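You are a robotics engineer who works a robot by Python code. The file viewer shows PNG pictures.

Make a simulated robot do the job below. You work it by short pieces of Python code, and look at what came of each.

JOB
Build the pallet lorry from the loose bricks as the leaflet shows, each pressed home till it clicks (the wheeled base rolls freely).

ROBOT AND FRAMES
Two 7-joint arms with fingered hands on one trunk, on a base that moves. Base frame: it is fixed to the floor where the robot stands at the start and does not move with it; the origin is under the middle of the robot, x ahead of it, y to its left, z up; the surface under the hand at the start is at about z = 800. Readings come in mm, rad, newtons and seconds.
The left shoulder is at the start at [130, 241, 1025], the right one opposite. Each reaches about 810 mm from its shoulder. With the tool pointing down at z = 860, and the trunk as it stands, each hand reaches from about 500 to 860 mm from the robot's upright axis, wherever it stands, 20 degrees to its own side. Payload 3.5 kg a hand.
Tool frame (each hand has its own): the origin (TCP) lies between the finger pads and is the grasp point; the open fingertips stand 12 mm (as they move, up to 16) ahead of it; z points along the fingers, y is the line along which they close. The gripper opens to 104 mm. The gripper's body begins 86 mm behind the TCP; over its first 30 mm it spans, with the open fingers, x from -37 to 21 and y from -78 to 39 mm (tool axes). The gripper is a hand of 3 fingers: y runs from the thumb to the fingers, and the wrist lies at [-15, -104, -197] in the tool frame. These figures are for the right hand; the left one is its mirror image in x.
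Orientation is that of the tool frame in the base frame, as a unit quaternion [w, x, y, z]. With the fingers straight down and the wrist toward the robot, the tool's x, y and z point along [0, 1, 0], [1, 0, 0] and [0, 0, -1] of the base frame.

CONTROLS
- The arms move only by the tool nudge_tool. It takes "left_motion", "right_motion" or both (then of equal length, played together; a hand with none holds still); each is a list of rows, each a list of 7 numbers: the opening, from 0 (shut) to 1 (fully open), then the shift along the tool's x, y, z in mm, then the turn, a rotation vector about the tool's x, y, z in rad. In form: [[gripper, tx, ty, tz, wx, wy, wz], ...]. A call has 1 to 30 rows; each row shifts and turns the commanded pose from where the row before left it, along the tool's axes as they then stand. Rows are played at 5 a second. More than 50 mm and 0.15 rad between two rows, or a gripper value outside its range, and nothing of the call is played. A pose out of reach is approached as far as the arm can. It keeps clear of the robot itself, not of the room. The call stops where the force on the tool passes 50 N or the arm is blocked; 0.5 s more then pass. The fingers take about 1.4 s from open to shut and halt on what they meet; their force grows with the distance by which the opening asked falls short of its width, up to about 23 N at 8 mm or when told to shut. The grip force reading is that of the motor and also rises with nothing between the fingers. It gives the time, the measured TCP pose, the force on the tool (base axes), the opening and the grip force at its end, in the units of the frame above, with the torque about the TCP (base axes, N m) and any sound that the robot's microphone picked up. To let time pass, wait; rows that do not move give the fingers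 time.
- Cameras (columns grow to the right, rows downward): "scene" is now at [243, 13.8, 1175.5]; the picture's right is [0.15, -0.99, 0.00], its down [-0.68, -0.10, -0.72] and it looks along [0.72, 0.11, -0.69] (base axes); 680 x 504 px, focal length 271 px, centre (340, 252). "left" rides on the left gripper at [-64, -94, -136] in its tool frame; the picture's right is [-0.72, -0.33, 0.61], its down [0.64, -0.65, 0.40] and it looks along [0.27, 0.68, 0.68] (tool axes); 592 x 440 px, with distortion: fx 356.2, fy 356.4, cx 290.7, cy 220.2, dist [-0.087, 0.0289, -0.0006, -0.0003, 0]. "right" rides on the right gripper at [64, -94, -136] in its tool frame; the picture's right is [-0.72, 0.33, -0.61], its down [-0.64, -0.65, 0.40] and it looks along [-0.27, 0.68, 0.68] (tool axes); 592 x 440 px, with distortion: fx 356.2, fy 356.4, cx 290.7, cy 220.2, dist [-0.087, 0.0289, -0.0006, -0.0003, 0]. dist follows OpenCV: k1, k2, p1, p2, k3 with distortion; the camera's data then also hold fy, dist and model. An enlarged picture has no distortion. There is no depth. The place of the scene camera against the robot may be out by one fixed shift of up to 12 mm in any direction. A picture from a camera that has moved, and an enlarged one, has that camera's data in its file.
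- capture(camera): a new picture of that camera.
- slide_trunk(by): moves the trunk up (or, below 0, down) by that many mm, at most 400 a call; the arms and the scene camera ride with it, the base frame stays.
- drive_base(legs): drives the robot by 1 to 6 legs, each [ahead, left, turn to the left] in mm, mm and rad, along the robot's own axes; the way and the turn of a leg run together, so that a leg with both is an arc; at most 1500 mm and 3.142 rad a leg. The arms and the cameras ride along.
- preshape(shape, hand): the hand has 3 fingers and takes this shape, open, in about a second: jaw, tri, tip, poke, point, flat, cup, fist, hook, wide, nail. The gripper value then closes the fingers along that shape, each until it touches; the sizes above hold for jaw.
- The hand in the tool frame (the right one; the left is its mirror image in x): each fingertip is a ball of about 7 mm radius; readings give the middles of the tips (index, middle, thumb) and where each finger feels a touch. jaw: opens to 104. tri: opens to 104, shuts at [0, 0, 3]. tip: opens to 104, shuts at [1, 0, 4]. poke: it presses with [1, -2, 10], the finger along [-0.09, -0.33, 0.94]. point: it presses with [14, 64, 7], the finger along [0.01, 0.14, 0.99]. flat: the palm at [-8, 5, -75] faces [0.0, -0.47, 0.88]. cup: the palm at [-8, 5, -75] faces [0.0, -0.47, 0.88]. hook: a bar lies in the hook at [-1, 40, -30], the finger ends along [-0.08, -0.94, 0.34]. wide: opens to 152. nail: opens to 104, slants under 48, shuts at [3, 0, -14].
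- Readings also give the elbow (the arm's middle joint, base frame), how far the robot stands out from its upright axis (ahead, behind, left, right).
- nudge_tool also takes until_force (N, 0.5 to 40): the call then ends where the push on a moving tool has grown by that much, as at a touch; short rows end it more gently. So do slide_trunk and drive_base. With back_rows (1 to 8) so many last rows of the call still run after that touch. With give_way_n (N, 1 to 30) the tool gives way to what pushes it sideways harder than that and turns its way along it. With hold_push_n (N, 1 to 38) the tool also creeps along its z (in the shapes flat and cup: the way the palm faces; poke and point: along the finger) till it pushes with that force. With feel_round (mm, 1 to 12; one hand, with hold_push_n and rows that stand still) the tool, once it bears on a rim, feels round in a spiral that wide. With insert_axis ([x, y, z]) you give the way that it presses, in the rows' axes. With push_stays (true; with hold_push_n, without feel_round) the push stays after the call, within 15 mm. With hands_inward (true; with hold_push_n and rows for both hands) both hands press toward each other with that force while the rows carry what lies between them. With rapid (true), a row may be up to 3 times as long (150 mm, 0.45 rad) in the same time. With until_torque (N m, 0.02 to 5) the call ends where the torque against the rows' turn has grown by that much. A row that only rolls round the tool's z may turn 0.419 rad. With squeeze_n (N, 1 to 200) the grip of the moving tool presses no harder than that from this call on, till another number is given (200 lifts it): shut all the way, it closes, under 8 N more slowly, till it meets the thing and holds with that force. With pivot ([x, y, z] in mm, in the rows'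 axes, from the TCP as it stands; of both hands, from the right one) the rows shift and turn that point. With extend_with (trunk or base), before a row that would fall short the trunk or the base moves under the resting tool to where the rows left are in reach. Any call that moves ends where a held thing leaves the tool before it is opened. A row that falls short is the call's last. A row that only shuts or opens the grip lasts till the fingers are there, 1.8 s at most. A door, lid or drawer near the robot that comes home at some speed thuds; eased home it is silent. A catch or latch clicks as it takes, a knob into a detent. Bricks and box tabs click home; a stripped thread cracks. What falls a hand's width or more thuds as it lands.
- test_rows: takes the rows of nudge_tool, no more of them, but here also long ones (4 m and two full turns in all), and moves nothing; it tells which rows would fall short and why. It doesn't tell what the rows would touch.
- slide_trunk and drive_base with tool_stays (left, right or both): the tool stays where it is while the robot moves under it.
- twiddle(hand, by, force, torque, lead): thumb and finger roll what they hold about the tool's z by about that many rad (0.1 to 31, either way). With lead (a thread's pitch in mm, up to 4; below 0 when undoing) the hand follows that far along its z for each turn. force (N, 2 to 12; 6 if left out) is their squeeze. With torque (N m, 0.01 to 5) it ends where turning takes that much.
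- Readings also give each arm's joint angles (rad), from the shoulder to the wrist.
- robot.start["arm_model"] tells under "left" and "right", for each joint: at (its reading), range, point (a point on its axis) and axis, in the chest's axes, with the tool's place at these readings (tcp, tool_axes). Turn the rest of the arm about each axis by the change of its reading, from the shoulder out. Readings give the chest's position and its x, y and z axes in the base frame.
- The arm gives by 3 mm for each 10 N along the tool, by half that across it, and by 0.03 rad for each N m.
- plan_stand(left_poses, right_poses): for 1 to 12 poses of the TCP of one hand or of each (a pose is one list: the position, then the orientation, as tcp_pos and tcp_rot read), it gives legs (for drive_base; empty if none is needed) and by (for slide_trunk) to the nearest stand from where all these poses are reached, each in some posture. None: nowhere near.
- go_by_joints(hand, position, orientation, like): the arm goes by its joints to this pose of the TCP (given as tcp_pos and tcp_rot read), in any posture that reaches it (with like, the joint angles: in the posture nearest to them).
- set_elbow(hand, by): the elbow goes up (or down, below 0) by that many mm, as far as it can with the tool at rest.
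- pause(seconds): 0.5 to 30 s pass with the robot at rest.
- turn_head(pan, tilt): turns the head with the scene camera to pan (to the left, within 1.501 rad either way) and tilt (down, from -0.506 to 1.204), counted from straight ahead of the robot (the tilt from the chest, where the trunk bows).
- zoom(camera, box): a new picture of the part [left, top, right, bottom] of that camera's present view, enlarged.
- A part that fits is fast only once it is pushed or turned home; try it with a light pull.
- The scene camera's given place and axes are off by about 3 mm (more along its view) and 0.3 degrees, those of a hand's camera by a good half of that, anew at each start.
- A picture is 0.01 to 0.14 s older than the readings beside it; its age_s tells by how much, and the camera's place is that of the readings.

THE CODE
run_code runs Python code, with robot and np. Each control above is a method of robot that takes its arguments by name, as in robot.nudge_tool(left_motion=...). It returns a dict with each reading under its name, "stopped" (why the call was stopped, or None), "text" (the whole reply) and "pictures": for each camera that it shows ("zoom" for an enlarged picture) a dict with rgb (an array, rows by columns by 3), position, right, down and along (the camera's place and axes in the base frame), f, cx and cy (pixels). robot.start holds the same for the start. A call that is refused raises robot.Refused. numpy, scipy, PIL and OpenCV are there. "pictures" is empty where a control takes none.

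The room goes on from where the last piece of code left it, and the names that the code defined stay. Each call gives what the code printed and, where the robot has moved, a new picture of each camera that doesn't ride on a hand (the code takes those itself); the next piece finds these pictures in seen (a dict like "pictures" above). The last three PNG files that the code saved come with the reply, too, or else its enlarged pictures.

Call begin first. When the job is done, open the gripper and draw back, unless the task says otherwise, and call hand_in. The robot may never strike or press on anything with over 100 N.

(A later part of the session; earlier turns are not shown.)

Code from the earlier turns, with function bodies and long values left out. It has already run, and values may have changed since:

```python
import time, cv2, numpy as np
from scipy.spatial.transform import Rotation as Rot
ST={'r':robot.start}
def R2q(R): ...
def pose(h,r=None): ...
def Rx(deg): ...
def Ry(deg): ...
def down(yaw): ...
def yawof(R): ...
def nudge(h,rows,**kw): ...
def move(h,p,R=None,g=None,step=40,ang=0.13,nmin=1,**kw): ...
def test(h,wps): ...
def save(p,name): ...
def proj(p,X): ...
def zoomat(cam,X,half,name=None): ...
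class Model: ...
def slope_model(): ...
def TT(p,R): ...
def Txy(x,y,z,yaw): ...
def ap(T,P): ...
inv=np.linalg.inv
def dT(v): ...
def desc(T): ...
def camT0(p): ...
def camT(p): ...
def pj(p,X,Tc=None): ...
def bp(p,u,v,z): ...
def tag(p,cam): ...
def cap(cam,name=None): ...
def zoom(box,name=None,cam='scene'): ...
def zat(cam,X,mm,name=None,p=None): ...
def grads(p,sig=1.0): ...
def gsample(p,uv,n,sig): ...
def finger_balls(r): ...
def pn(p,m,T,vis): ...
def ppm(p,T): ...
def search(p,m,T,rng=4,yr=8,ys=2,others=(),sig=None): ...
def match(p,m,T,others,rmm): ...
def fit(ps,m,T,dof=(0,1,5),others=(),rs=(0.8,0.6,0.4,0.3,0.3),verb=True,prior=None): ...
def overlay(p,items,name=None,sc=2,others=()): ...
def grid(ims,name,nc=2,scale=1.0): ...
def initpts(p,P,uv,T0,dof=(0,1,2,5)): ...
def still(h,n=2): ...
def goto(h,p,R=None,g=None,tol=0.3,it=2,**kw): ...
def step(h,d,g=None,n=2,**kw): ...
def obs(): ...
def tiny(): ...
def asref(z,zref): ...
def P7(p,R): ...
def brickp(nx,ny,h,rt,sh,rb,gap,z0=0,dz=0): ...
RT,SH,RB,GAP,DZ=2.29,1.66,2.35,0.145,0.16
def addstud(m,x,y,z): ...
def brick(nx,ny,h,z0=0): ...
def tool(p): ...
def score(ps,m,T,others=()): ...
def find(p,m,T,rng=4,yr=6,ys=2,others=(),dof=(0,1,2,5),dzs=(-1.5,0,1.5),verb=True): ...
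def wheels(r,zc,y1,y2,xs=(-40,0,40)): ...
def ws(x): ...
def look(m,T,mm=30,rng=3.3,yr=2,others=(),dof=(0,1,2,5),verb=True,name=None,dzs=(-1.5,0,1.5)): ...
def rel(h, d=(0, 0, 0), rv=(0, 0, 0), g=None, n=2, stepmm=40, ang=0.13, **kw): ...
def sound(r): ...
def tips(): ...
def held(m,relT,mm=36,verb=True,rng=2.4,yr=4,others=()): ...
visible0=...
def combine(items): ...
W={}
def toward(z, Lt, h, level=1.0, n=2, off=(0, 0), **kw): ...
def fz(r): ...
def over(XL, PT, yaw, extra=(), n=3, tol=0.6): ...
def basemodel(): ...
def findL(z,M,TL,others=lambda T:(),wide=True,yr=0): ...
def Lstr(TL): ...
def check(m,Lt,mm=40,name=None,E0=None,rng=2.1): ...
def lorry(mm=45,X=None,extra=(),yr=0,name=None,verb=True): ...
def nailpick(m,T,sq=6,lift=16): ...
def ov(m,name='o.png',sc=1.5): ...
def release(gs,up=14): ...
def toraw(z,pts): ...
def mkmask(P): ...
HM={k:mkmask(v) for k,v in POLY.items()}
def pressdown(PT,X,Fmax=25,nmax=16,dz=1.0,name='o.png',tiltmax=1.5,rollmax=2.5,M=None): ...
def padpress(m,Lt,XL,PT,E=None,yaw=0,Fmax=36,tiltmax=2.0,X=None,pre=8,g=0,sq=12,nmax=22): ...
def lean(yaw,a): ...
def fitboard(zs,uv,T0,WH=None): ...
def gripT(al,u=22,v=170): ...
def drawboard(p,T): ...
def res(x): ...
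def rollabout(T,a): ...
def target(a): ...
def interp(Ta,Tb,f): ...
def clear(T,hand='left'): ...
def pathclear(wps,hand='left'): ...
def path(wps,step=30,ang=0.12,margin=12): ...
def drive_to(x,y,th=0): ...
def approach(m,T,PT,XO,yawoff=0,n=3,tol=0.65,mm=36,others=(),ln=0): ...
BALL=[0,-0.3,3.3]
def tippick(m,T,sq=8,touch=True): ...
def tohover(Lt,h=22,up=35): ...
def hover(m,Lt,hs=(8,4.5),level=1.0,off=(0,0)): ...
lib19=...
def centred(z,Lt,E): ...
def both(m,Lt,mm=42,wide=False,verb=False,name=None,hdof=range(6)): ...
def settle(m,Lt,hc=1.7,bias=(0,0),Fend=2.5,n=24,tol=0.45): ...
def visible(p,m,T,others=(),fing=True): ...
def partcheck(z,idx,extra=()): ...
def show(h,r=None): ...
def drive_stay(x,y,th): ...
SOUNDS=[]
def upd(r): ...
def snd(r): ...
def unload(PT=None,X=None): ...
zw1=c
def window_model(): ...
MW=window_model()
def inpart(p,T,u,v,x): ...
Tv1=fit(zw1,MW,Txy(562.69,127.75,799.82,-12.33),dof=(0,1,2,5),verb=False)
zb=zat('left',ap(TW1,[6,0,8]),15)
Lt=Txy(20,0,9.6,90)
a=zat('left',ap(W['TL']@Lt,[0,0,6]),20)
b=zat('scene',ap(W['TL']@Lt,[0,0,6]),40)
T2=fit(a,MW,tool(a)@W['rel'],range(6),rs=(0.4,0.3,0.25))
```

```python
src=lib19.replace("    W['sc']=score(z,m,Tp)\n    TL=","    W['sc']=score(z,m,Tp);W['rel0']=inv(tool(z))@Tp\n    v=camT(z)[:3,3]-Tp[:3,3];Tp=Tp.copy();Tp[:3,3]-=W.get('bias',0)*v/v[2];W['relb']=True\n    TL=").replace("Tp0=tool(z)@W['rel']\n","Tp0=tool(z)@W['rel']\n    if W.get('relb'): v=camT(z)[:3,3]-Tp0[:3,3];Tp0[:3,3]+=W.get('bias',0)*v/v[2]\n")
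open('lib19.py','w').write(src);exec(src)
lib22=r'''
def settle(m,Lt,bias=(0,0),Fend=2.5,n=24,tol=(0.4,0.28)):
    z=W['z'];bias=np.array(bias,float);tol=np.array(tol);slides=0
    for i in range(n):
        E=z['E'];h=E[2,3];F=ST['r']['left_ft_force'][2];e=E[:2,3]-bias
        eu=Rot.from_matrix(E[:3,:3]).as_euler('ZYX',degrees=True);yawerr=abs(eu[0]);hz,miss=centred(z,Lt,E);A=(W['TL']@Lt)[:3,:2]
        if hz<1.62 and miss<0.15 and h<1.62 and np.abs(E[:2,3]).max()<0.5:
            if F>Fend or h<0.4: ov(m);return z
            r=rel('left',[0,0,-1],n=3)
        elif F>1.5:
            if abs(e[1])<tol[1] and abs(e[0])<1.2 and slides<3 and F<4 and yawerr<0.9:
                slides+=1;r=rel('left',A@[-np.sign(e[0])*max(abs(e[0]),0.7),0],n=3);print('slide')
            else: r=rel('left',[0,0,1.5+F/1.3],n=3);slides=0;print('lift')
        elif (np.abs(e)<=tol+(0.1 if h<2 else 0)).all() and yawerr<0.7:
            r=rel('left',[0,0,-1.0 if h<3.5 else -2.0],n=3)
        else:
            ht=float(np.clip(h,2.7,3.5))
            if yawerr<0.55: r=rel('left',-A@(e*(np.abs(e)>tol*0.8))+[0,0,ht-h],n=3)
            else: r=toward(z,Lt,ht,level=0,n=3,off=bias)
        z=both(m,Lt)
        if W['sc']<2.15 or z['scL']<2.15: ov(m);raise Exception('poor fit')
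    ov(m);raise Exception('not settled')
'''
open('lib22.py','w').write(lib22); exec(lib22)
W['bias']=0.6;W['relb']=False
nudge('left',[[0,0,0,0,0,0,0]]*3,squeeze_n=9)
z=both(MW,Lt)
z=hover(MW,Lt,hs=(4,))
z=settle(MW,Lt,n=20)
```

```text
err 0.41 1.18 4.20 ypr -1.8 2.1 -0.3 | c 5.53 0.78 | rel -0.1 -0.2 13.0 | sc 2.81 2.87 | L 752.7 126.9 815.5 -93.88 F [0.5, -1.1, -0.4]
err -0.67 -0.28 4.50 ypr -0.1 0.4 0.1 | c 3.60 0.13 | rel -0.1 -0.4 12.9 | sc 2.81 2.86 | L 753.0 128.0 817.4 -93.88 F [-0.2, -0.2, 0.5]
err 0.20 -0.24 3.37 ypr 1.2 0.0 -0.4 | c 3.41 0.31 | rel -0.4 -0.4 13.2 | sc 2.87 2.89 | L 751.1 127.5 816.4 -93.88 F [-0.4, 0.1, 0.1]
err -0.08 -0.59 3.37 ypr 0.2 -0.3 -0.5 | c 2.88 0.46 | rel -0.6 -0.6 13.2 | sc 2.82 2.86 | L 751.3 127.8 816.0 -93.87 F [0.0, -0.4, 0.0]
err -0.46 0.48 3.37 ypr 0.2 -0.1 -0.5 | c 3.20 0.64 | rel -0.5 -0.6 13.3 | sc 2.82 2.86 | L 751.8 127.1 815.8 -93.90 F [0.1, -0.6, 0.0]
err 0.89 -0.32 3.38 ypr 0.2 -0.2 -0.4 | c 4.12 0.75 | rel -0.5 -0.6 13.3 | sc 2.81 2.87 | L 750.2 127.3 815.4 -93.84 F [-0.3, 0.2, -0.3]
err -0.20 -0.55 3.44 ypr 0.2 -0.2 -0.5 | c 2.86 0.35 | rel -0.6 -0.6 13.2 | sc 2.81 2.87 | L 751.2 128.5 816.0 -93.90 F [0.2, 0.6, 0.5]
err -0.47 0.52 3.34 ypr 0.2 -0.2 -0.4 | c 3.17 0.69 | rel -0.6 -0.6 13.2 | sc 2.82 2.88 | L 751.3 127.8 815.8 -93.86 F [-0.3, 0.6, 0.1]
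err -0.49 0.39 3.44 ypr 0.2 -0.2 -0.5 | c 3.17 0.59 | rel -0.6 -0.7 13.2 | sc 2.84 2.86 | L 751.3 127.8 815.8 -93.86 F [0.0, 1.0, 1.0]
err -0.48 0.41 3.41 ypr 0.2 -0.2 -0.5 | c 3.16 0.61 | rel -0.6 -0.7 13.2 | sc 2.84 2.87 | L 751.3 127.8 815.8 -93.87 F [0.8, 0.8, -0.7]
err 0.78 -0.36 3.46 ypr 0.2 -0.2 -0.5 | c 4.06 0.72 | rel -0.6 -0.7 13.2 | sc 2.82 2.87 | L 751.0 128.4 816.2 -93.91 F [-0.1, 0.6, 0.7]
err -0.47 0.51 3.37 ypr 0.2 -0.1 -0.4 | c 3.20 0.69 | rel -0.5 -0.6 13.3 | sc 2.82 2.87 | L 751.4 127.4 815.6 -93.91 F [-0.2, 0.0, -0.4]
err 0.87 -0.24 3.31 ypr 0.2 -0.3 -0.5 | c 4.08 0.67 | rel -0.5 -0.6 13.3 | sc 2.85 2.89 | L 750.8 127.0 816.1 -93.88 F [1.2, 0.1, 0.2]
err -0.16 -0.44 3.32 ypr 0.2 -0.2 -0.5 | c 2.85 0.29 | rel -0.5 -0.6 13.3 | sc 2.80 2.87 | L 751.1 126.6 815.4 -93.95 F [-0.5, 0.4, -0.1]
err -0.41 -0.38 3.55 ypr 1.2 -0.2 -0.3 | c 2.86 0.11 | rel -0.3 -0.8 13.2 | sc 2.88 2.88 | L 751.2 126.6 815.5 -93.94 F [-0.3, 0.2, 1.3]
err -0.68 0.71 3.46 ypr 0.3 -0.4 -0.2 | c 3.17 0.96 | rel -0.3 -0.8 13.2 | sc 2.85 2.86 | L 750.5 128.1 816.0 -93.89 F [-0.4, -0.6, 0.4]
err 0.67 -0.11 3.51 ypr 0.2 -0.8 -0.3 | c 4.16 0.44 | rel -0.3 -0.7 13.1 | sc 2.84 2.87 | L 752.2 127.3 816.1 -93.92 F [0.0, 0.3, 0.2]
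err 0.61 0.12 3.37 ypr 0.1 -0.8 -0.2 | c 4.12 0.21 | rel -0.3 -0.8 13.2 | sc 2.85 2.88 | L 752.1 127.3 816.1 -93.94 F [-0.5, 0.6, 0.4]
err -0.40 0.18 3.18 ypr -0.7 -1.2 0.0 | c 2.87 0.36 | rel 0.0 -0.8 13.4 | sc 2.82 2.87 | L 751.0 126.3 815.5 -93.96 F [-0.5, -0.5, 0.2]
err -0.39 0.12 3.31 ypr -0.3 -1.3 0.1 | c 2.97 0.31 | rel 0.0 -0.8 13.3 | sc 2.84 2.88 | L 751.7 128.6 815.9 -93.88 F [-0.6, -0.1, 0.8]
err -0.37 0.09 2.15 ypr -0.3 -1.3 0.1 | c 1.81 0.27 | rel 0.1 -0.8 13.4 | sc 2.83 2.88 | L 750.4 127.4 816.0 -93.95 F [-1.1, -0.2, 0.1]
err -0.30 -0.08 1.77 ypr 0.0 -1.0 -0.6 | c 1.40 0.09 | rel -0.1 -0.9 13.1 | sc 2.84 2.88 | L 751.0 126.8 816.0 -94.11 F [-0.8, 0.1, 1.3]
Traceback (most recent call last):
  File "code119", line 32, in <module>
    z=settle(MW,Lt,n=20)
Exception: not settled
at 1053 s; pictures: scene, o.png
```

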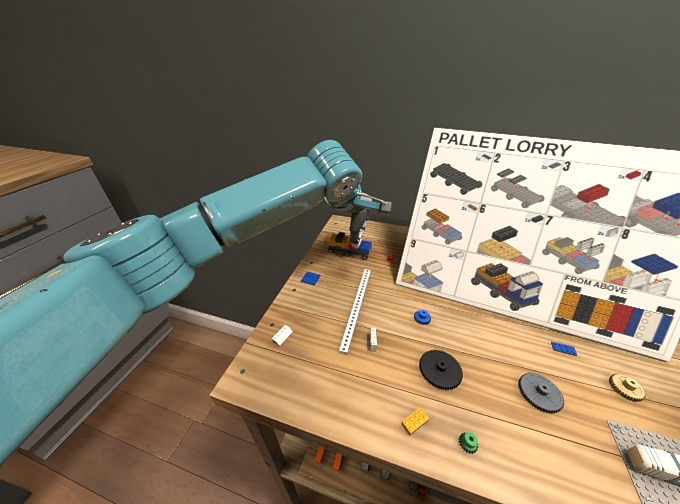

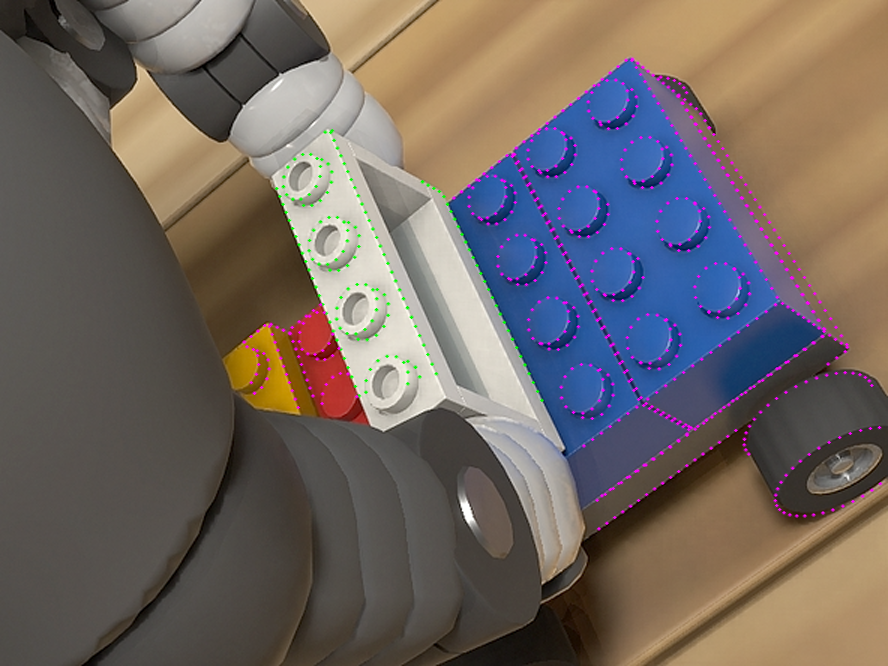

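```python
def grippress(m,Lt,Fmax=20,n=16,dz=1.0,rollmax=4):
    for i in range(n):
        r=rel('left',[0,0,-dz],n=3);z=both(m,Lt);E=z['E'];eu=Rot.from_matrix(E[:3,:3]).as_euler('ZYX',degrees=True)
        if 'click' in r['text'] or r['left_ft_force'][2]>Fmax or abs(eu[2])>rollmax or abs(eu[0])>2 or centred(z,Lt,E)[1]>0.5 or W['sc']<2.3 or z['scL']<2.3: break
    ov(m);print(tips().tolist());return r
r=grippress(MW,Lt,Fmax=3.5,n=4)
nudge('left',[[0,0,0,0,0,0,0]]*3,squeeze_n=13)
r=grippress(MW,Lt,Fmax=17,n=14)
```

```text
err -0.23 -0.02 1.44 ypr 0.0 -0.4 -0.8 | c 1.19 0.10 | rel -0.1 -1.2 13.1 | sc 2.85 2.86 | L 750.6 127.9 816.8 -94.01 F [-2.2, 0.1, 1.3]
err -0.36 -0.06 1.49 ypr 0.1 -0.3 -2.2 | c 1.07 0.14 | rel -0.4 -1.2 12.6 | sc 2.81 2.86 | L 750.5 127.3 816.8 -94.00 F [0.0, -0.1, 3.3]
err -0.37 -0.09 1.56 ypr -0.0 -0.5 -2.4 | c 1.10 0.12 | rel -0.5 -1.3 12.6 | sc 2.79 2.86 | L 750.5 127.3 816.8 -94.00 F [0.1, -0.1, 1.5]
err -0.43 -0.14 1.66 ypr 0.0 -0.7 -2.9 | c 1.11 0.10 | rel -0.6 -1.3 12.2 | sc 2.85 2.87 | L 751.3 126.1 815.3 -94.09 F [-0.8, -0.7, 4.0]
[[1.1, 19.6, 3.7], [9.2, -2.8, -59.5], [1.6, -21.9, 3.0]]
err -0.38 -0.11 1.59 ypr -0.0 -0.6 -2.8 | c 1.11 0.11 | rel -0.8 -1.4 12.0 | sc 2.81 2.86 | L 751.3 125.7 815.3 -94.09 F [-2.6, 0.4, 4.9]
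err -0.41 -0.09 1.45 ypr 0.1 -0.1 -4.9 | c 0.95 0.14 | rel -1.2 -1.4 11.7 | sc 2.79 2.88 | L 750.1 125.3 816.0 -93.98 F [-1.6, 0.5, 7.2]
[[1.1, 19.6, 3.7], [9.2, -2.8, -59.5], [1.6, -21.9, 3.0]]
at 1059 s; pictures: scene, o.png
```

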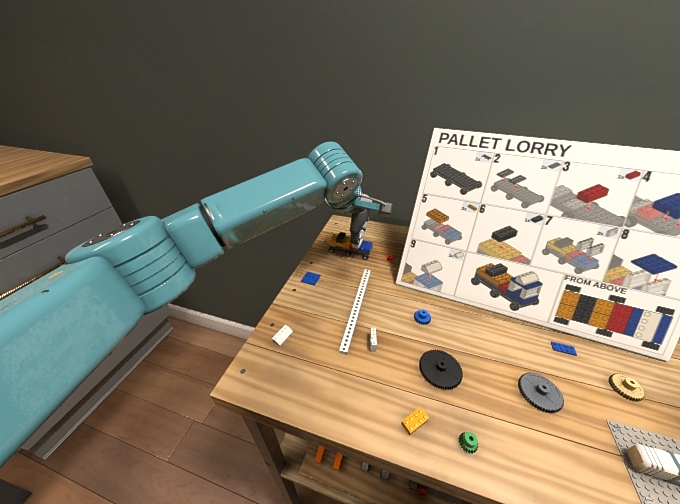

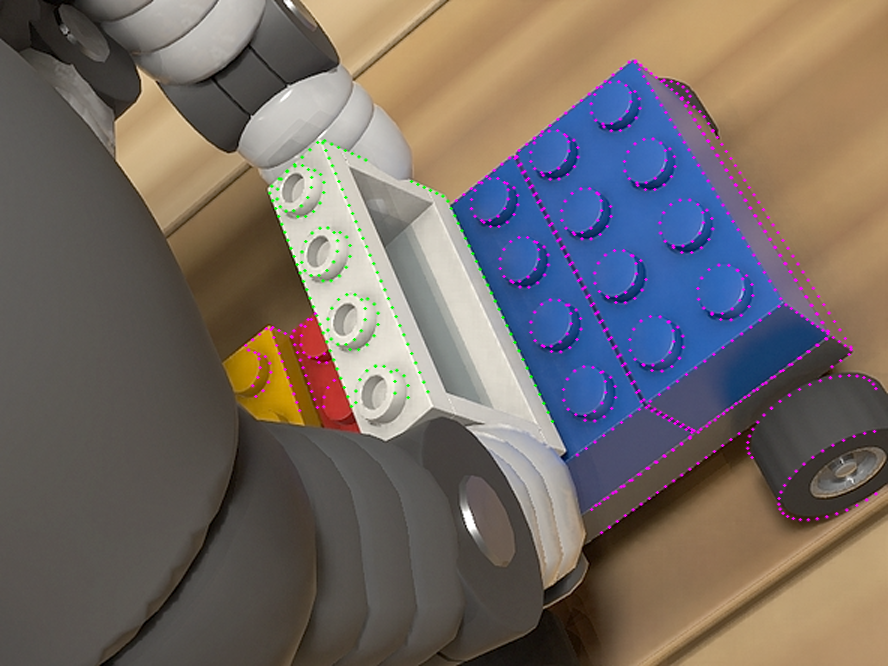

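```python
def leanfix(deg,n=3):
    # roll the hand about the pinch line (the lorry's y axis), keeping the fingertips in place
    ax=(W['TL']@Lt)[:3,0];p,R=pose('left');rv=ax*np.radians(deg);b=R@np.array(BALL)
    return rel('left',b-Rot.from_rotvec(rv).as_matrix()@b,rv,n=n,ang=0.04)
r=rel('left',[0,0,3],stepmm=1.5,n=3);z=both(MW,Lt)
for i in range(3):
    ro=Rot.from_matrix(z['E'][:3,:3]).as_euler('ZYX',degrees=True)[2]
    if abs(ro)<0.9: break
    leanfix(-ro);z=both(MW,Lt)
show('left')
r=nudge('left',[[0.31,0,0,0,0,0,0],[0.34,0,0,0,0,0,0],[0.36,0,0,0,0,0,0],[0.36,0,0,0,0,0,0]]);show('left');print(tips().tolist())
z=both(MW,Lt,wide=True,name='o.png')
```

```text
err -0.45 -0.11 1.48 ypr 0.1 -0.2 -5.1 | c 0.94 0.15 | rel -1.2 -1.5 12.1 | sc 2.77 2.87 | L 752.2 125.8 816.1 -94.53 F [-0.9, 0.9, 1.8]
err -0.41 -0.05 1.38 ypr 0.3 -0.0 -2.7 | c 0.98 0.21 | rel -1.5 -1.0 11.7 | sc 2.82 2.91 | L 751.3 127.0 816.0 -94.51 F [1.3, 0.3, 5.0]
err -0.10 0.17 0.97 ypr 0.3 -0.1 1.0 | c 1.00 0.19 | rel -1.2 -0.6 12.3 | sc 2.87 2.88 | L 752.5 127.4 816.3 -94.62 F [1.8, -0.3, 4.4]
err -0.15 0.14 1.08 ypr 0.4 -0.1 1.9 | c 1.04 0.20 | rel -1.3 -0.8 12.2 | sc 2.85 2.90 | L 751.0 127.9 815.7 -94.68 F [0.5, 0.0, 2.8]
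left t 1063.5 p [748.6 107.9 839.1] yaw -4.7 tilt 7.0 F [0.5, 0.0, 2.8] w 25.5 gf 12.6
left t 1065.7 p [749.6 106.7 837.5] yaw -4.7 tilt 7.0 F [-0.1, -0.2, 1.0] w 35.2 gf 0.0
[[-0.8, 26.6, 4.4], [9.2, -3.8, -47.1], [0.1, -27.4, 3.0]]
err 0.17 0.24 0.87 ypr 0.2 -0.4 1.9 | c 1.17 0.08 | rel -0.4 -0.1 10.6 | sc 2.88 2.89 | L 752.3 128.0 815.0 -94.50 F [-0.1, -0.2, 1.0]
at 1066 s; pictures: scene, o.png
```

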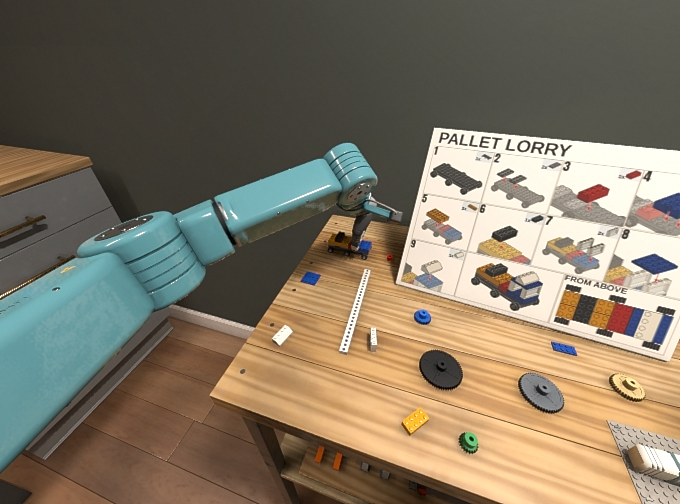

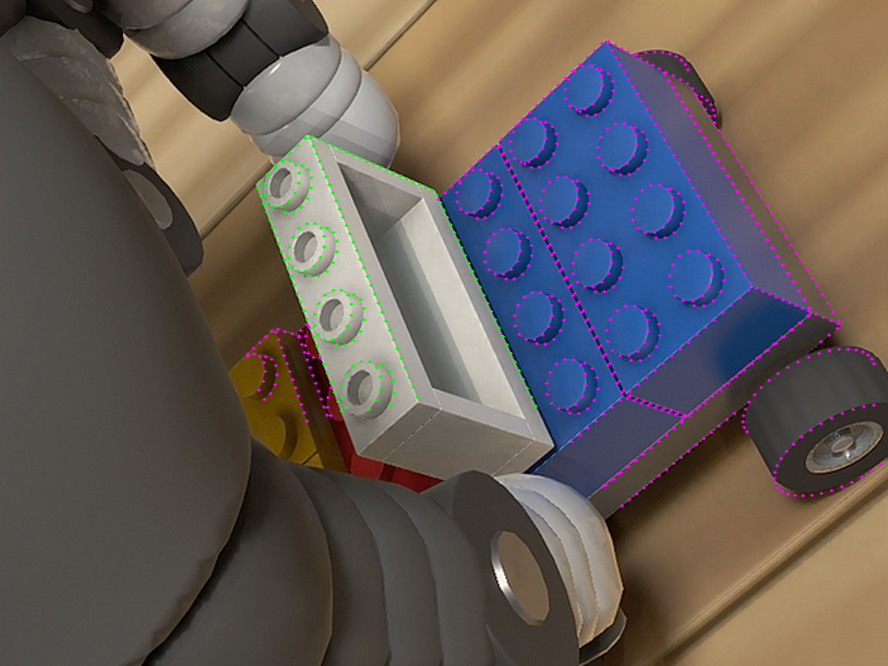

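```python
BW=np.array([-0.2,-0.4,3.4])
def ballin(): return ap(inv(W['rel']),BW)
for i in range(5):
    b=ballin();print('ball in window',b);d=np.array([0,0,7.2])-b
    if abs(d[1])<0.3 and abs(d[0])<0.8 and abs(d[2])<0.9: break
    rel('left',W['Tp'][:3,:3]@d,n=3);W['rel']=W['rel']@Txy(*(-d),0);z=both(MW,Lt,wide=True)
r=nudge('left',[[0,0,0,0,0,0,0]]*4,squeeze_n=13);show('left');z=both(MW,Lt,wide=True);print(ballin(),tips().tolist())
def grippress(m,Lt,Fmax=20,n=16,dz=1.0,rollmax=5):
    z=W['z']
    for i in range(n):
        ro=Rot.from_matrix(z['E'][:3,:3]).as_euler('ZYX',degrees=True)[2]
        if abs(ro)>1.0: r=leanfix(-ro*0.8);print('  leanfix')
        else: r=rel('left',[0,0,-dz],n=3)
        z=both(m,Lt);E=z['E'];eu=Rot.from_matrix(E[:3,:3]).as_euler('ZYX',degrees=True)
        if 'click' in r['text'] or r['left_ft_force'][2]>Fmax or abs(eu[2])>rollmax or abs(eu[0])>2 or centred(z,Lt,E)[1]>0.6 or W['sc']<2.3 or z['scL']<2.3: break
    ov(m);print(tips().tolist());show('left');return r
r=grippress(MW,Lt,Fmax=19,n=20,dz=1.5)
```

```text
ball in window [-0.586 -0.356  7.204]
err 0.04 0.18 0.98 ypr 0.2 -0.3 2.0 | c 1.14 0.11 | rel -0.4 -0.2 10.4 | sc 2.87 2.91 | L 752.3 128.0 815.1 -94.51 F [-0.9, -0.2, 0.0]
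ball in window [-0.457 -0.3    6.973]
left t 1068.4 p [749.7 106.6 837.3] yaw -4.7 tilt 7.0 F [0.5, -0.3, 0.3] w 25.4 gf 12.8
err -0.29 0.04 1.28 ypr 0.5 0.0 2.0 | c 1.08 0.22 | rel -0.9 -2.4 9.7 | sc 2.91 2.91 | L 751.3 127.7 815.1 -96.92 F [0.5, -0.3, 0.3]
[1.714 0.251 6.432] [[-1.0, 19.4, 4.6], [7.3, -3.1, -57.4], [-0.6, -21.9, 3.0]]
  leanfix
err -0.37 -0.01 1.41 ypr 0.5 -0.2 1.5 | c 1.08 0.22 | rel -0.9 -2.6 9.7 | sc 2.84 2.92 | L 750.8 127.3 816.4 -96.00 F [0.4, -0.8, -0.4]
  leanfix
err -0.43 -0.03 1.43 ypr 0.6 -0.0 0.3 | c 1.03 0.24 | rel -0.9 -2.7 9.6 | sc 2.81 2.92 | L 750.3 127.0 816.3 -96.03 F [0.8, -0.7, 0.4]
err -0.29 0.03 1.33 ypr 0.5 -0.2 -0.1 | c 1.08 0.20 | rel -1.2 -2.4 9.6 | sc 2.81 2.93 | L 750.2 126.7 816.2 -96.02 F [0.5, -0.1, 2.2]
err -0.31 0.00 1.31 ypr 0.5 -0.2 -1.0 | c 1.04 0.19 | rel -1.3 -2.3 9.2 | sc 2.84 2.91 | L 750.6 127.0 816.0 -96.14 F [-0.3, -0.1, 4.1]
  leanfix
err -0.31 0.03 1.26 ypr 0.7 -0.2 -0.9 | c 1.01 0.21 | rel -1.3 -2.4 9.3 | sc 2.87 2.91 | L 751.6 126.6 816.7 -96.09 F [0.2, 0.2, 3.7]
err -0.38 -0.04 1.34 ypr 0.6 -0.1 -1.2 | c 0.97 0.21 | rel -1.4 -2.5 8.8 | sc 2.85 2.90 | L 751.5 126.4 816.7 -96.05 F [-0.5, 0.1, 6.4]
  leanfix
err -0.32 0.01 1.25 ypr 0.6 -0.1 -1.2 | c 0.99 0.21 | rel -1.5 -2.4 9.0 | sc 2.85 2.91 | L 751.5 127.6 816.5 -95.98 F [-1.1, 0.0, 4.8]
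  leanfix
err -0.34 -0.01 1.24 ypr 0.6 -0.1 -0.9 | c 0.96 0.21 | rel -1.5 -2.4 8.8 | sc 2.87 2.91 | L 750.0 127.6 815.7 -95.96 F [-0.4, 0.2, 5.5]
err -0.27 0.02 1.17 ypr 0.5 -0.1 -0.6 | c 0.96 0.19 | rel -1.4 -2.3 8.6 | sc 2.83 2.91 | L 749.9 127.6 815.7 -95.93 F [0.2, -0.1, 7.8]
err -0.22 0.04 1.06 ypr 0.5 -0.2 -0.2 | c 0.91 0.18 | rel -1.3 -2.4 8.2 | sc 2.85 2.90 | L 750.5 126.2 814.6 -96.02 F [-0.2, 0.3, 8.6]
err -0.23 0.05 0.98 ypr 0.6 0.0 -0.3 | c 0.83 0.19 | rel -1.2 -2.4 7.9 | sc 2.90 2.92 | L 750.4 125.8 814.6 -96.01 F [0.4, 0.6, 10.0]
err -0.17 0.08 0.75 ypr 0.5 -0.3 -1.2 | c 0.67 0.17 | rel -1.2 -2.3 7.1 | sc 2.86 2.89 | L 749.6 126.4 815.6 -95.97 F [-0.4, 0.4, 11.2]
  leanfix
err -0.28 0.04 0.72 ypr 0.5 0.0 -1.8 | c 0.53 0.21 | rel -1.3 -2.5 6.5 | sc 2.80 2.88 | L 750.4 127.1 816.6 -95.99 F [-0.9, 0.1, 10.1]
  leanfix
err 2.40 1.47 -1.72 ypr -0.7 -1.2 -4.6 | c 0.96 0.49 | rel 0.0 0.2 6.5 | sc 2.73 2.88 | L 751.1 126.8 815.7 -95.98 F [-0.2, -0.7, 7.0]
  leanfix
err 1.53 1.10 -0.97 ypr -0.5 -0.7 -4.5 | c 0.68 0.27 | rel -0.1 -0.3 5.5 | sc 2.61 2.95 | L 751.1 126.0 815.6 -96.00 F [0.9, -0.2, 5.9]
  leanfix
err 1.44 1.69 -1.51 ypr 1.4 1.1 -4.8 | c 0.25 0.15 | rel 1.2 0.1 3.0 | sc 2.59 2.92 | L 750.7 125.8 815.0 -95.15 F [-0.2, -0.3, 0.1]
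  leanfix
err 3.08 2.57 -2.22 ypr 1.2 0.8 -5.3 | c 0.63 0.52 | rel 1.7 1.7 4.1 | sc 2.70 2.83 | L 752.3 127.1 816.0 -95.02 F [-1.2, 0.7, 0.7]
[[-1.6, 16.6, 4.2], [8.1, -2.2, -58.2], [-2.2, -20.1, 2.9]]
left t 1085.4 p [750.4 105.9 827.7] yaw -5.3 tilt 19.5 F [-1.2, 0.7, 0.7] w 23.6 gf 13.4
at 1086 s; pictures: scene, o.png
```

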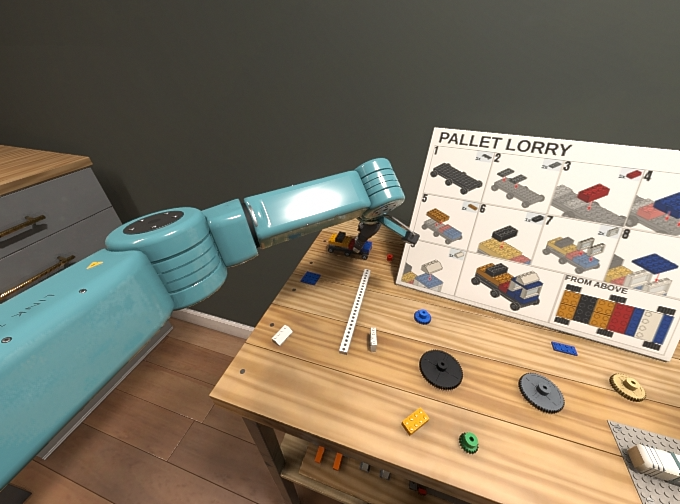

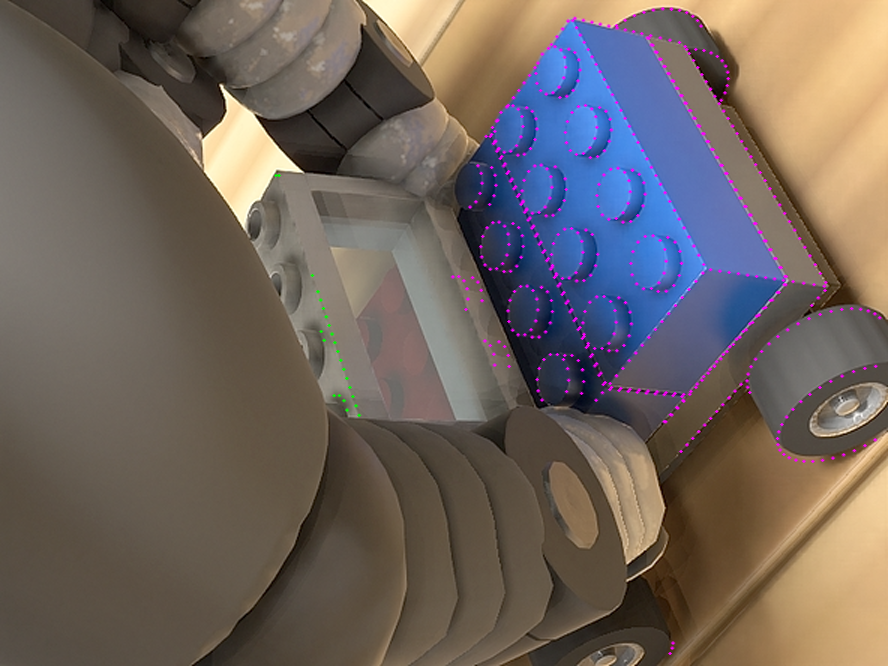

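```python
print(clear(TT(*pose('left'))))
r=nudge('left',[[0.27,0,0,0,0,0,0],[0.32,0,0,0,0,0,0],[0.37,0,0,0,0,0,0],[0.42,0,0,0,0,0,0],[0.42,0,0,0,0,0,0]]);show('left')
rel('left',[0,0,40],stepmm=5)
path([(ap(W['TL'],[10,0,58]),down(-5))],ang=0.08)
W['relb']=False
z=check(MW,Lt,name='o.png',mm=36)
```

```text
(43.31357412949461, 104.51712823684704)
left t 1088.0 p [750.4 106.  827.5] yaw -5.3 tilt 19.5 F [0.1, 0.5, -0.7] w 42.0 gf 0.0
left t 1092.2 p [753.8 117.5 875. ] yaw -4.8 tilt 0.5 F [0.4, -0.5, 0.7] w 42.0 gf 0.0
  clearance board, wall [ 53. 100.]
on lorry [0.06 0.00 0.44] yaw 0.12 pitch -0.09 roll -3.60 | z if centred 0.53 (miss 0.03) | sc 2.92 2.87 | L 751.8 127.5 815.0 -94.83
at 1092 s; pictures: scene, o.png
```

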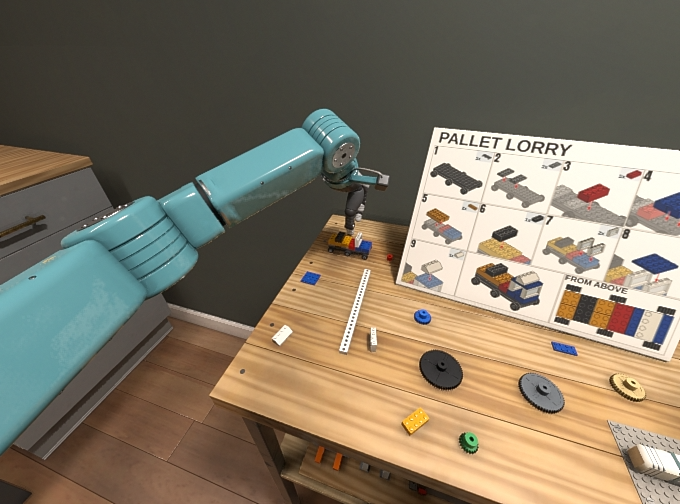

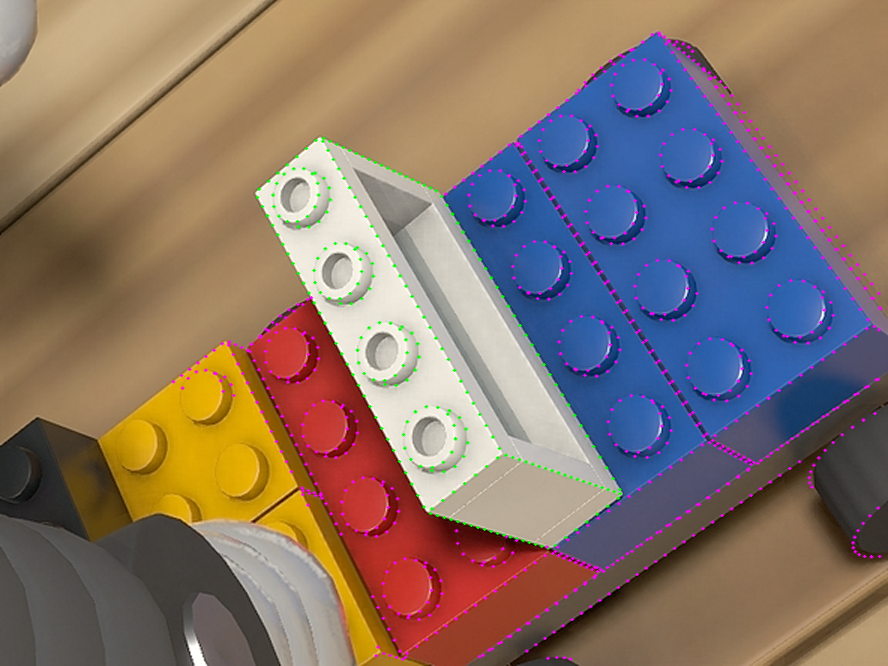

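```python
lib23=r'''
def over2(XL,PT,Rx_,extra=(),n=4,tol=(0.35,0.7,0.8),yaw=0):
    for i in range(n+1):
        z=lorry(X=np.array(XL)*[1,1,0.5],extra=extra,verb=False);Tt=tool(z)
        Rg=W['TL'][:3,:3]@down(90+yaw)@Rx_;rv=Rot.from_matrix(Rg@Tt[:3,:3].T).as_rotvec()
        if np.linalg.norm(rv)<0.01: rv*=0;Rg=Tt[:3,:3]
        d=ap(W['TL'],XL)-Rg@np.array(PT)-Tt[:3,3];dl=W['TL'][:3,:3].T@d
        print('over: off (lorry axes)',np.round(dl,2))
        if ((np.abs(dl)<tol).all() and not rv.any()) or i==n: break
        rel('left',W['TL'][:3,:3]@(dl*((np.abs(dl)>np.array(tol)*0.8)|rv.any())),rv,stepmm=15)
def toppress(m,Lt,E,PT,Fmax=24,n=16,dz=1.5,rollmax=9,M=None):
    E=E.copy();W['clicked']=0
    for i in range(n):
        r=rel('left',[0,0,-dz],n=3);z=zat('left',ap(W['TL']@Lt,[0,0,8]),40)
        oc=lambda T:[(m,T@Lt@E)]
        TL=findL(z,W['ML'],W['TL'],others=oc);T6=fit(z,W['ML'],TL,range(6),oc(TL),rs=(1.0,0.7,0.5,0.3),verb=False)
        c=[fit(z,m,T6@Lt@E@dT([0,0,0,a,0,0]),(0,1,2,3),rs=(0.7,0.5,0.3,0.25),verb=False) for a in(0,-2.5,2.5)]
        Tp=max(c,key=lambda T:score(z,m,T)-0.05*np.linalg.norm((inv(T6@Lt)@T)[:3,3]-[0,0,.5]));E=inv(T6@Lt)@Tp;W['TL']=TL;W['Tp']=Tp;W['z']=z
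        eu=Rot.from_matrix(E[:3,:3]).as_euler('ZYX',degrees=True);e6=Rot.from_matrix(T6[:3,:3]).as_euler('ZYX',degrees=True)
        hz,miss=centred(z,Lt,E);print(i,'F',r['left_ft_force'],'pt',np.round(ap(inv(T6)@tool(z),PT),1),'c %.2f %.2f lean %.1f'%(hz,miss,eu[2]),'tilt %.1f %.1f'%tuple(e6[1:]),'sc %.2f %.2f'%(score(z,m,Tp),score(z,W['ML'],T6,oc(T6))),Lstr(TL))
        E=TT([0,0,np.clip(hz,0,1.5)],E[:3,:3])
        if 'click' in r['text']: W['clicked']=1
        if W['clicked'] or r['left_ft_force'][2]>Fmax or abs(eu[2])>rollmax or max(abs(e6[1:]))>2.5 or score(z,m,Tp)<2.1: break
    ov(m);print(tips().tolist());return r
'''
open('lib23.py','w').write(lib23); exec(lib23)
E=TT([0,0,0.5],z['E'][:3,:3]);ex=[(MW,Lt@E)]
nudge('left',[[0.115,0,0,0,0,0,0]]*4,squeeze_n=12);show('left');print(tips().tolist())
PB=[-0.4,-0.2,11.0];top=9.6+0.5+19.2+1.66
over2([19.7,0,top+7],PB,Rx(-2.2),extra=ex,n=1)
over2([19.7,0,top+2],PB,Rx(-2.2),extra=ex,n=6)
z=lorry(X=[20,0,18],extra=ex,mm=36,name='o.png');print(tips().tolist())
```

```text
left t 1094.2 p [753.8 117.4 875. ] yaw -4.8 tilt 0.5 F [-0.7, 0.1, 0.2] w 10.9 gf 0.1
[[-1.1, 12.0, 3.5], [8.7, -4.1, -46.7], [0.1, -12.9, 3.0]]
over: off (lorry axes) [11.03 -3.14 -9.55]
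over: off (lorry axes) [ 0.37  1.4  -0.34]
over: off (lorry axes) [ 0.35  1.4  -5.36]
over: off (lorry axes) [-0.73  0.04 -0.17]
over: off (lorry axes) [ 0.69 -0.47 -0.33]
over: off (lorry axes) [-0.1  -0.92 -0.28]
over: off (lorry axes) [-1.08  0.33 -0.44]
over: off (lorry axes) [-0.19  0.66 -0.38]
L 750.4 128.7 816.5 -94.86 sc 2.90
[[-1.1, 12.0, 3.5], [8.7, -4.1, -46.7], [-0.7, -14.3, 2.9]]
at 1098 s; pictures: scene, o.png
```

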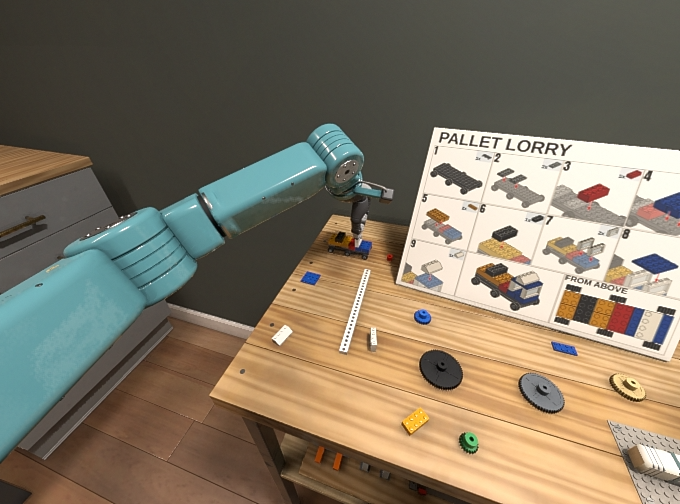

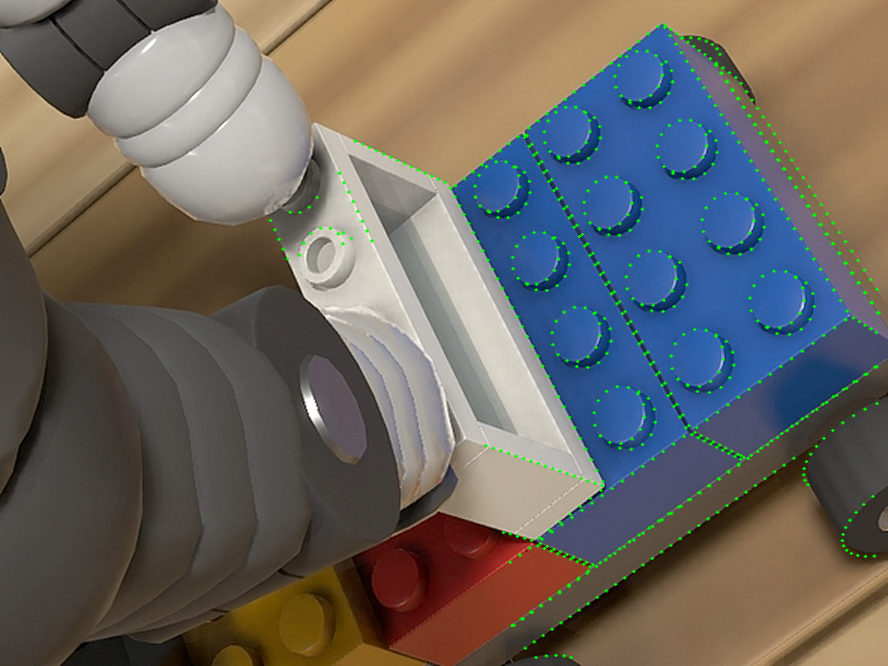

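```python
def visible(p,m,T,others=(),fing=True):
    vis=visible0(p,m,T,others,fing)
    if p['cam']=='left':
        raw=dict(p,f=356.2,fy=356.4,cx=290.7,cy=220.2,dist=1);uv=pj(raw,ap(T,m.P))+100
        k=p['r']['left_shape']
        if k=='tip' and p['r']['left_grip_width']<17: k='tip0'
        vis&=HM.get(k,HM['nail'])[np.clip(uv[:,1],0,699).astype(int),np.clip(uv[:,0],0,899).astype(int)]==0
    return vis
def window_model(xi=13.5,z0=3.4,z1=16.6,only=False):
    m=Model();m.box([-16+GAP,-4+GAP,DZ],[16-GAP,4-GAP,19.2],edges=not only)
    if not only:
        for i in range(4): addstud(m,8*i-12,0,19.2)
    for y in(-4+GAP,4-GAP):
        for zz in(z0,z1): m.line([-xi,y,zz],[xi,y,zz])
        for x in(-xi,xi): m.line([x,y,z0],[x,y,z1])
    m.dim=(4,1,19.2);return m.done()
Tzb=fit(zb,MW,Txy(561.9,128.83,799.52,-12.32),dof=(0,1,2,5),verb=False)
def sco(*a):
    m=window_model(*a,only=True);o=[]
    for p,T in((zb,Tzb),(zw1,Tv1)):
        vis=visible(p,m,T);uv_,n=pn(p,m,T,vis);o.append(gsample(p,uv_[None],n[None],1.0)[0])
    return np.concatenate(o).mean()
xi=max(np.arange(12.6,14.6,0.05),key=lambda v:sco(v,3.4,16.6));z0_=max(np.arange(2.4,4.2,0.05),key=lambda v:sco(xi,v,16.6));z1_=max(np.arange(15,17.8,0.05),key=lambda v:sco(xi,z0_,v));print(xi,z0_,z1_)
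MW=window_model(xi,z0_,z1_);W['bias']=0
r=toppress(MW,Lt,E,PB,Fmax=22,n=14)
```

```text
13.550000000000013 3.1499999999999972 16.100000000000016
0 F [0.5, 0.1, 0.2] pt [19.8 -0.  31.9] c 0.43 0.02 lean -4.3 tilt 0.3 0.0 sc 3.04 2.77 L 752.2 128.1 816.3 -94.93
1 F [-0.5, -1.0, 1.3] pt [19.7 -0.2 31.1] c 0.46 0.03 lean -4.3 tilt 0.5 0.1 sc 3.03 2.79 L 751.9 127.9 816.4 -94.93
2 F [0.2, 0.3, 2.4] pt [19.8  0.5 30.4] c 0.32 0.03 lean -2.4 tilt 0.4 -0.0 sc 3.04 2.78 L 750.7 128.2 815.5 -94.76
3 F [1.4, 0.1, 5.3] pt [19.8  0.5 30.2] c 0.27 0.03 lean -2.2 tilt 0.4 -0.1 sc 3.05 2.75 L 750.6 126.7 815.4 -94.89
4 F [1.4, -0.3, 6.6] pt [20.   0.4 30.2] c 0.30 0.03 lean -1.8 tilt 0.3 -0.1 sc 3.05 2.78 L 750.5 127.3 815.3 -94.85
5 F [0.4, 0.8, 8.9] pt [21.1  0.5 29.9] c 0.06 0.08 lean 1.7 tilt 0.3 -0.0 sc 3.05 2.75 L 751.9 127.3 814.0 -94.72
6 F [-1.4, 0.7, 11.7] pt [20.7 -0.2 29.8] c 0.06 0.08 lean 1.3 tilt 0.4 0.0 sc 3.05 2.79 L 752.9 127.4 816.3 -94.75
7 F [-0.3, 0.2, 13.5] pt [20.9  0.2 29.4] c -0.01 0.06 lean 1.0 tilt 0.4 0.0 sc 3.05 2.78 L 753.0 127.7 816.3 -94.74
8 F [0.8, -0.8, 15.5] pt [21.   0.1 29.4] c 0.00 0.04 lean 1.2 tilt 0.3 0.0 sc 3.04 2.74 L 752.2 127.1 816.1 -94.75
   >> 1109.6 heard: click
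9 F [1.0, -0.3, 16.9] pt [21.  -0.1 29.4] c 0.01 0.03 lean 1.2 tilt 0.3 0.1 sc 3.04 2.76 L 752.2 126.7 816.1 -94.77
[[-1.0, 13.5, 3.5], [9.5, -1.9, -59.4], [0.0, -12.0, 2.2]]
at 1110 s; pictures: scene, o.png
```

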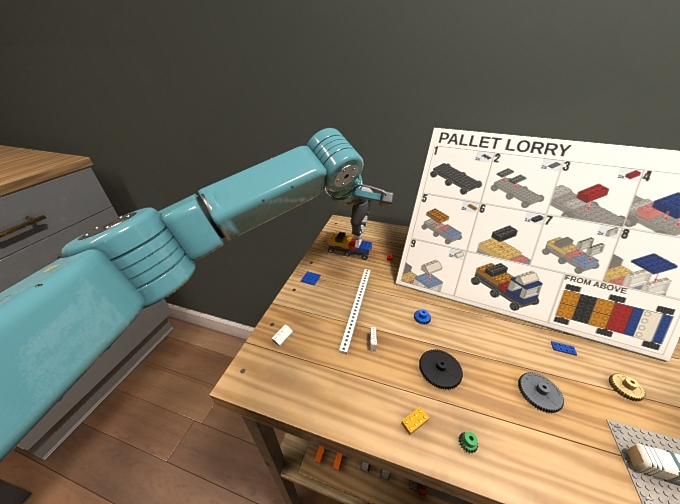

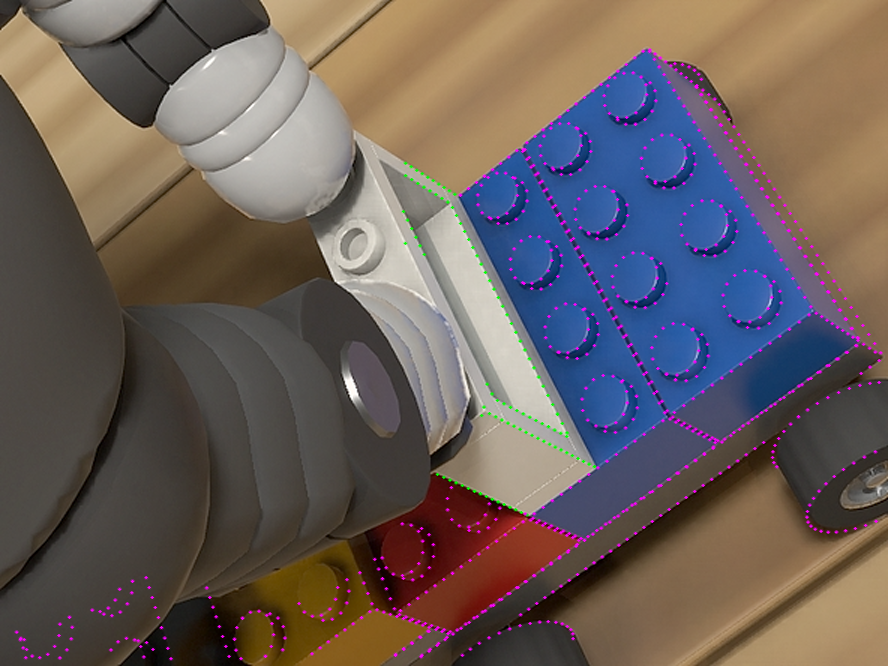

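```python
r=toppress(MW,Lt,Txy(0,0,0,0),PB,Fmax=19,n=2)
W['occ']=lambda T:[(MW,T@Lt)]
unload(X=[20,0,8])
r=rel('left',[-2,10,6],g=0.42,n=4)
z=check(MW,Lt,name='o.png',mm=40,E0=np.eye(4))
W['parts'].append((MW,Lt));W['ML']=combine(W['parts']);print(SOUNDS)
```

```text
0 F [1.3, 0.9, 20.1] pt [20.9 -0.3 29.3] c -0.10 0.04 lean 0.8 tilt 0.3 0.0 sc 3.05 2.78 L 751.0 127.2 815.4 -94.71
[[-1.0, 13.5, 3.5], [9.5, -1.9, -59.4], [0.0, -12.0, 2.2]]
eased [0.7, 0.1, 4.4] 13.4 2.9
freed 15.0 0.1
  lift 0.4 gf 0.0 [750.28 128.57 816.23] yaw -94.70 pitch 0.38 roll -0.05 sc 2.75
  lift 0.2 gf 0.0 [750.68 128.35 815.68] yaw -94.67 pitch 0.36 roll -0.06 sc 2.74
  lift 0.8 gf 0.1 [750.53 128.72 816.31] yaw -94.61 pitch 0.28 roll -0.06 sc 2.76
left t 1118.7 p [749.8 108.7 872.1] yaw -4.7 tilt 2.0 F [-0.3, 0.0, 0.2] w 15.1 gf 0.1
on lorry [0.06 0.03 -0.13] yaw 0.24 pitch -0.02 roll 0.68 | z if centred -0.03 (miss 0.00) | sc 2.90 2.87 | L 752.0 128.6 816.4 -94.79
[(981.4, 'heard: click'), (1109.6, 'heard: click')]
at 1120 s; pictures: scene, o.png
```

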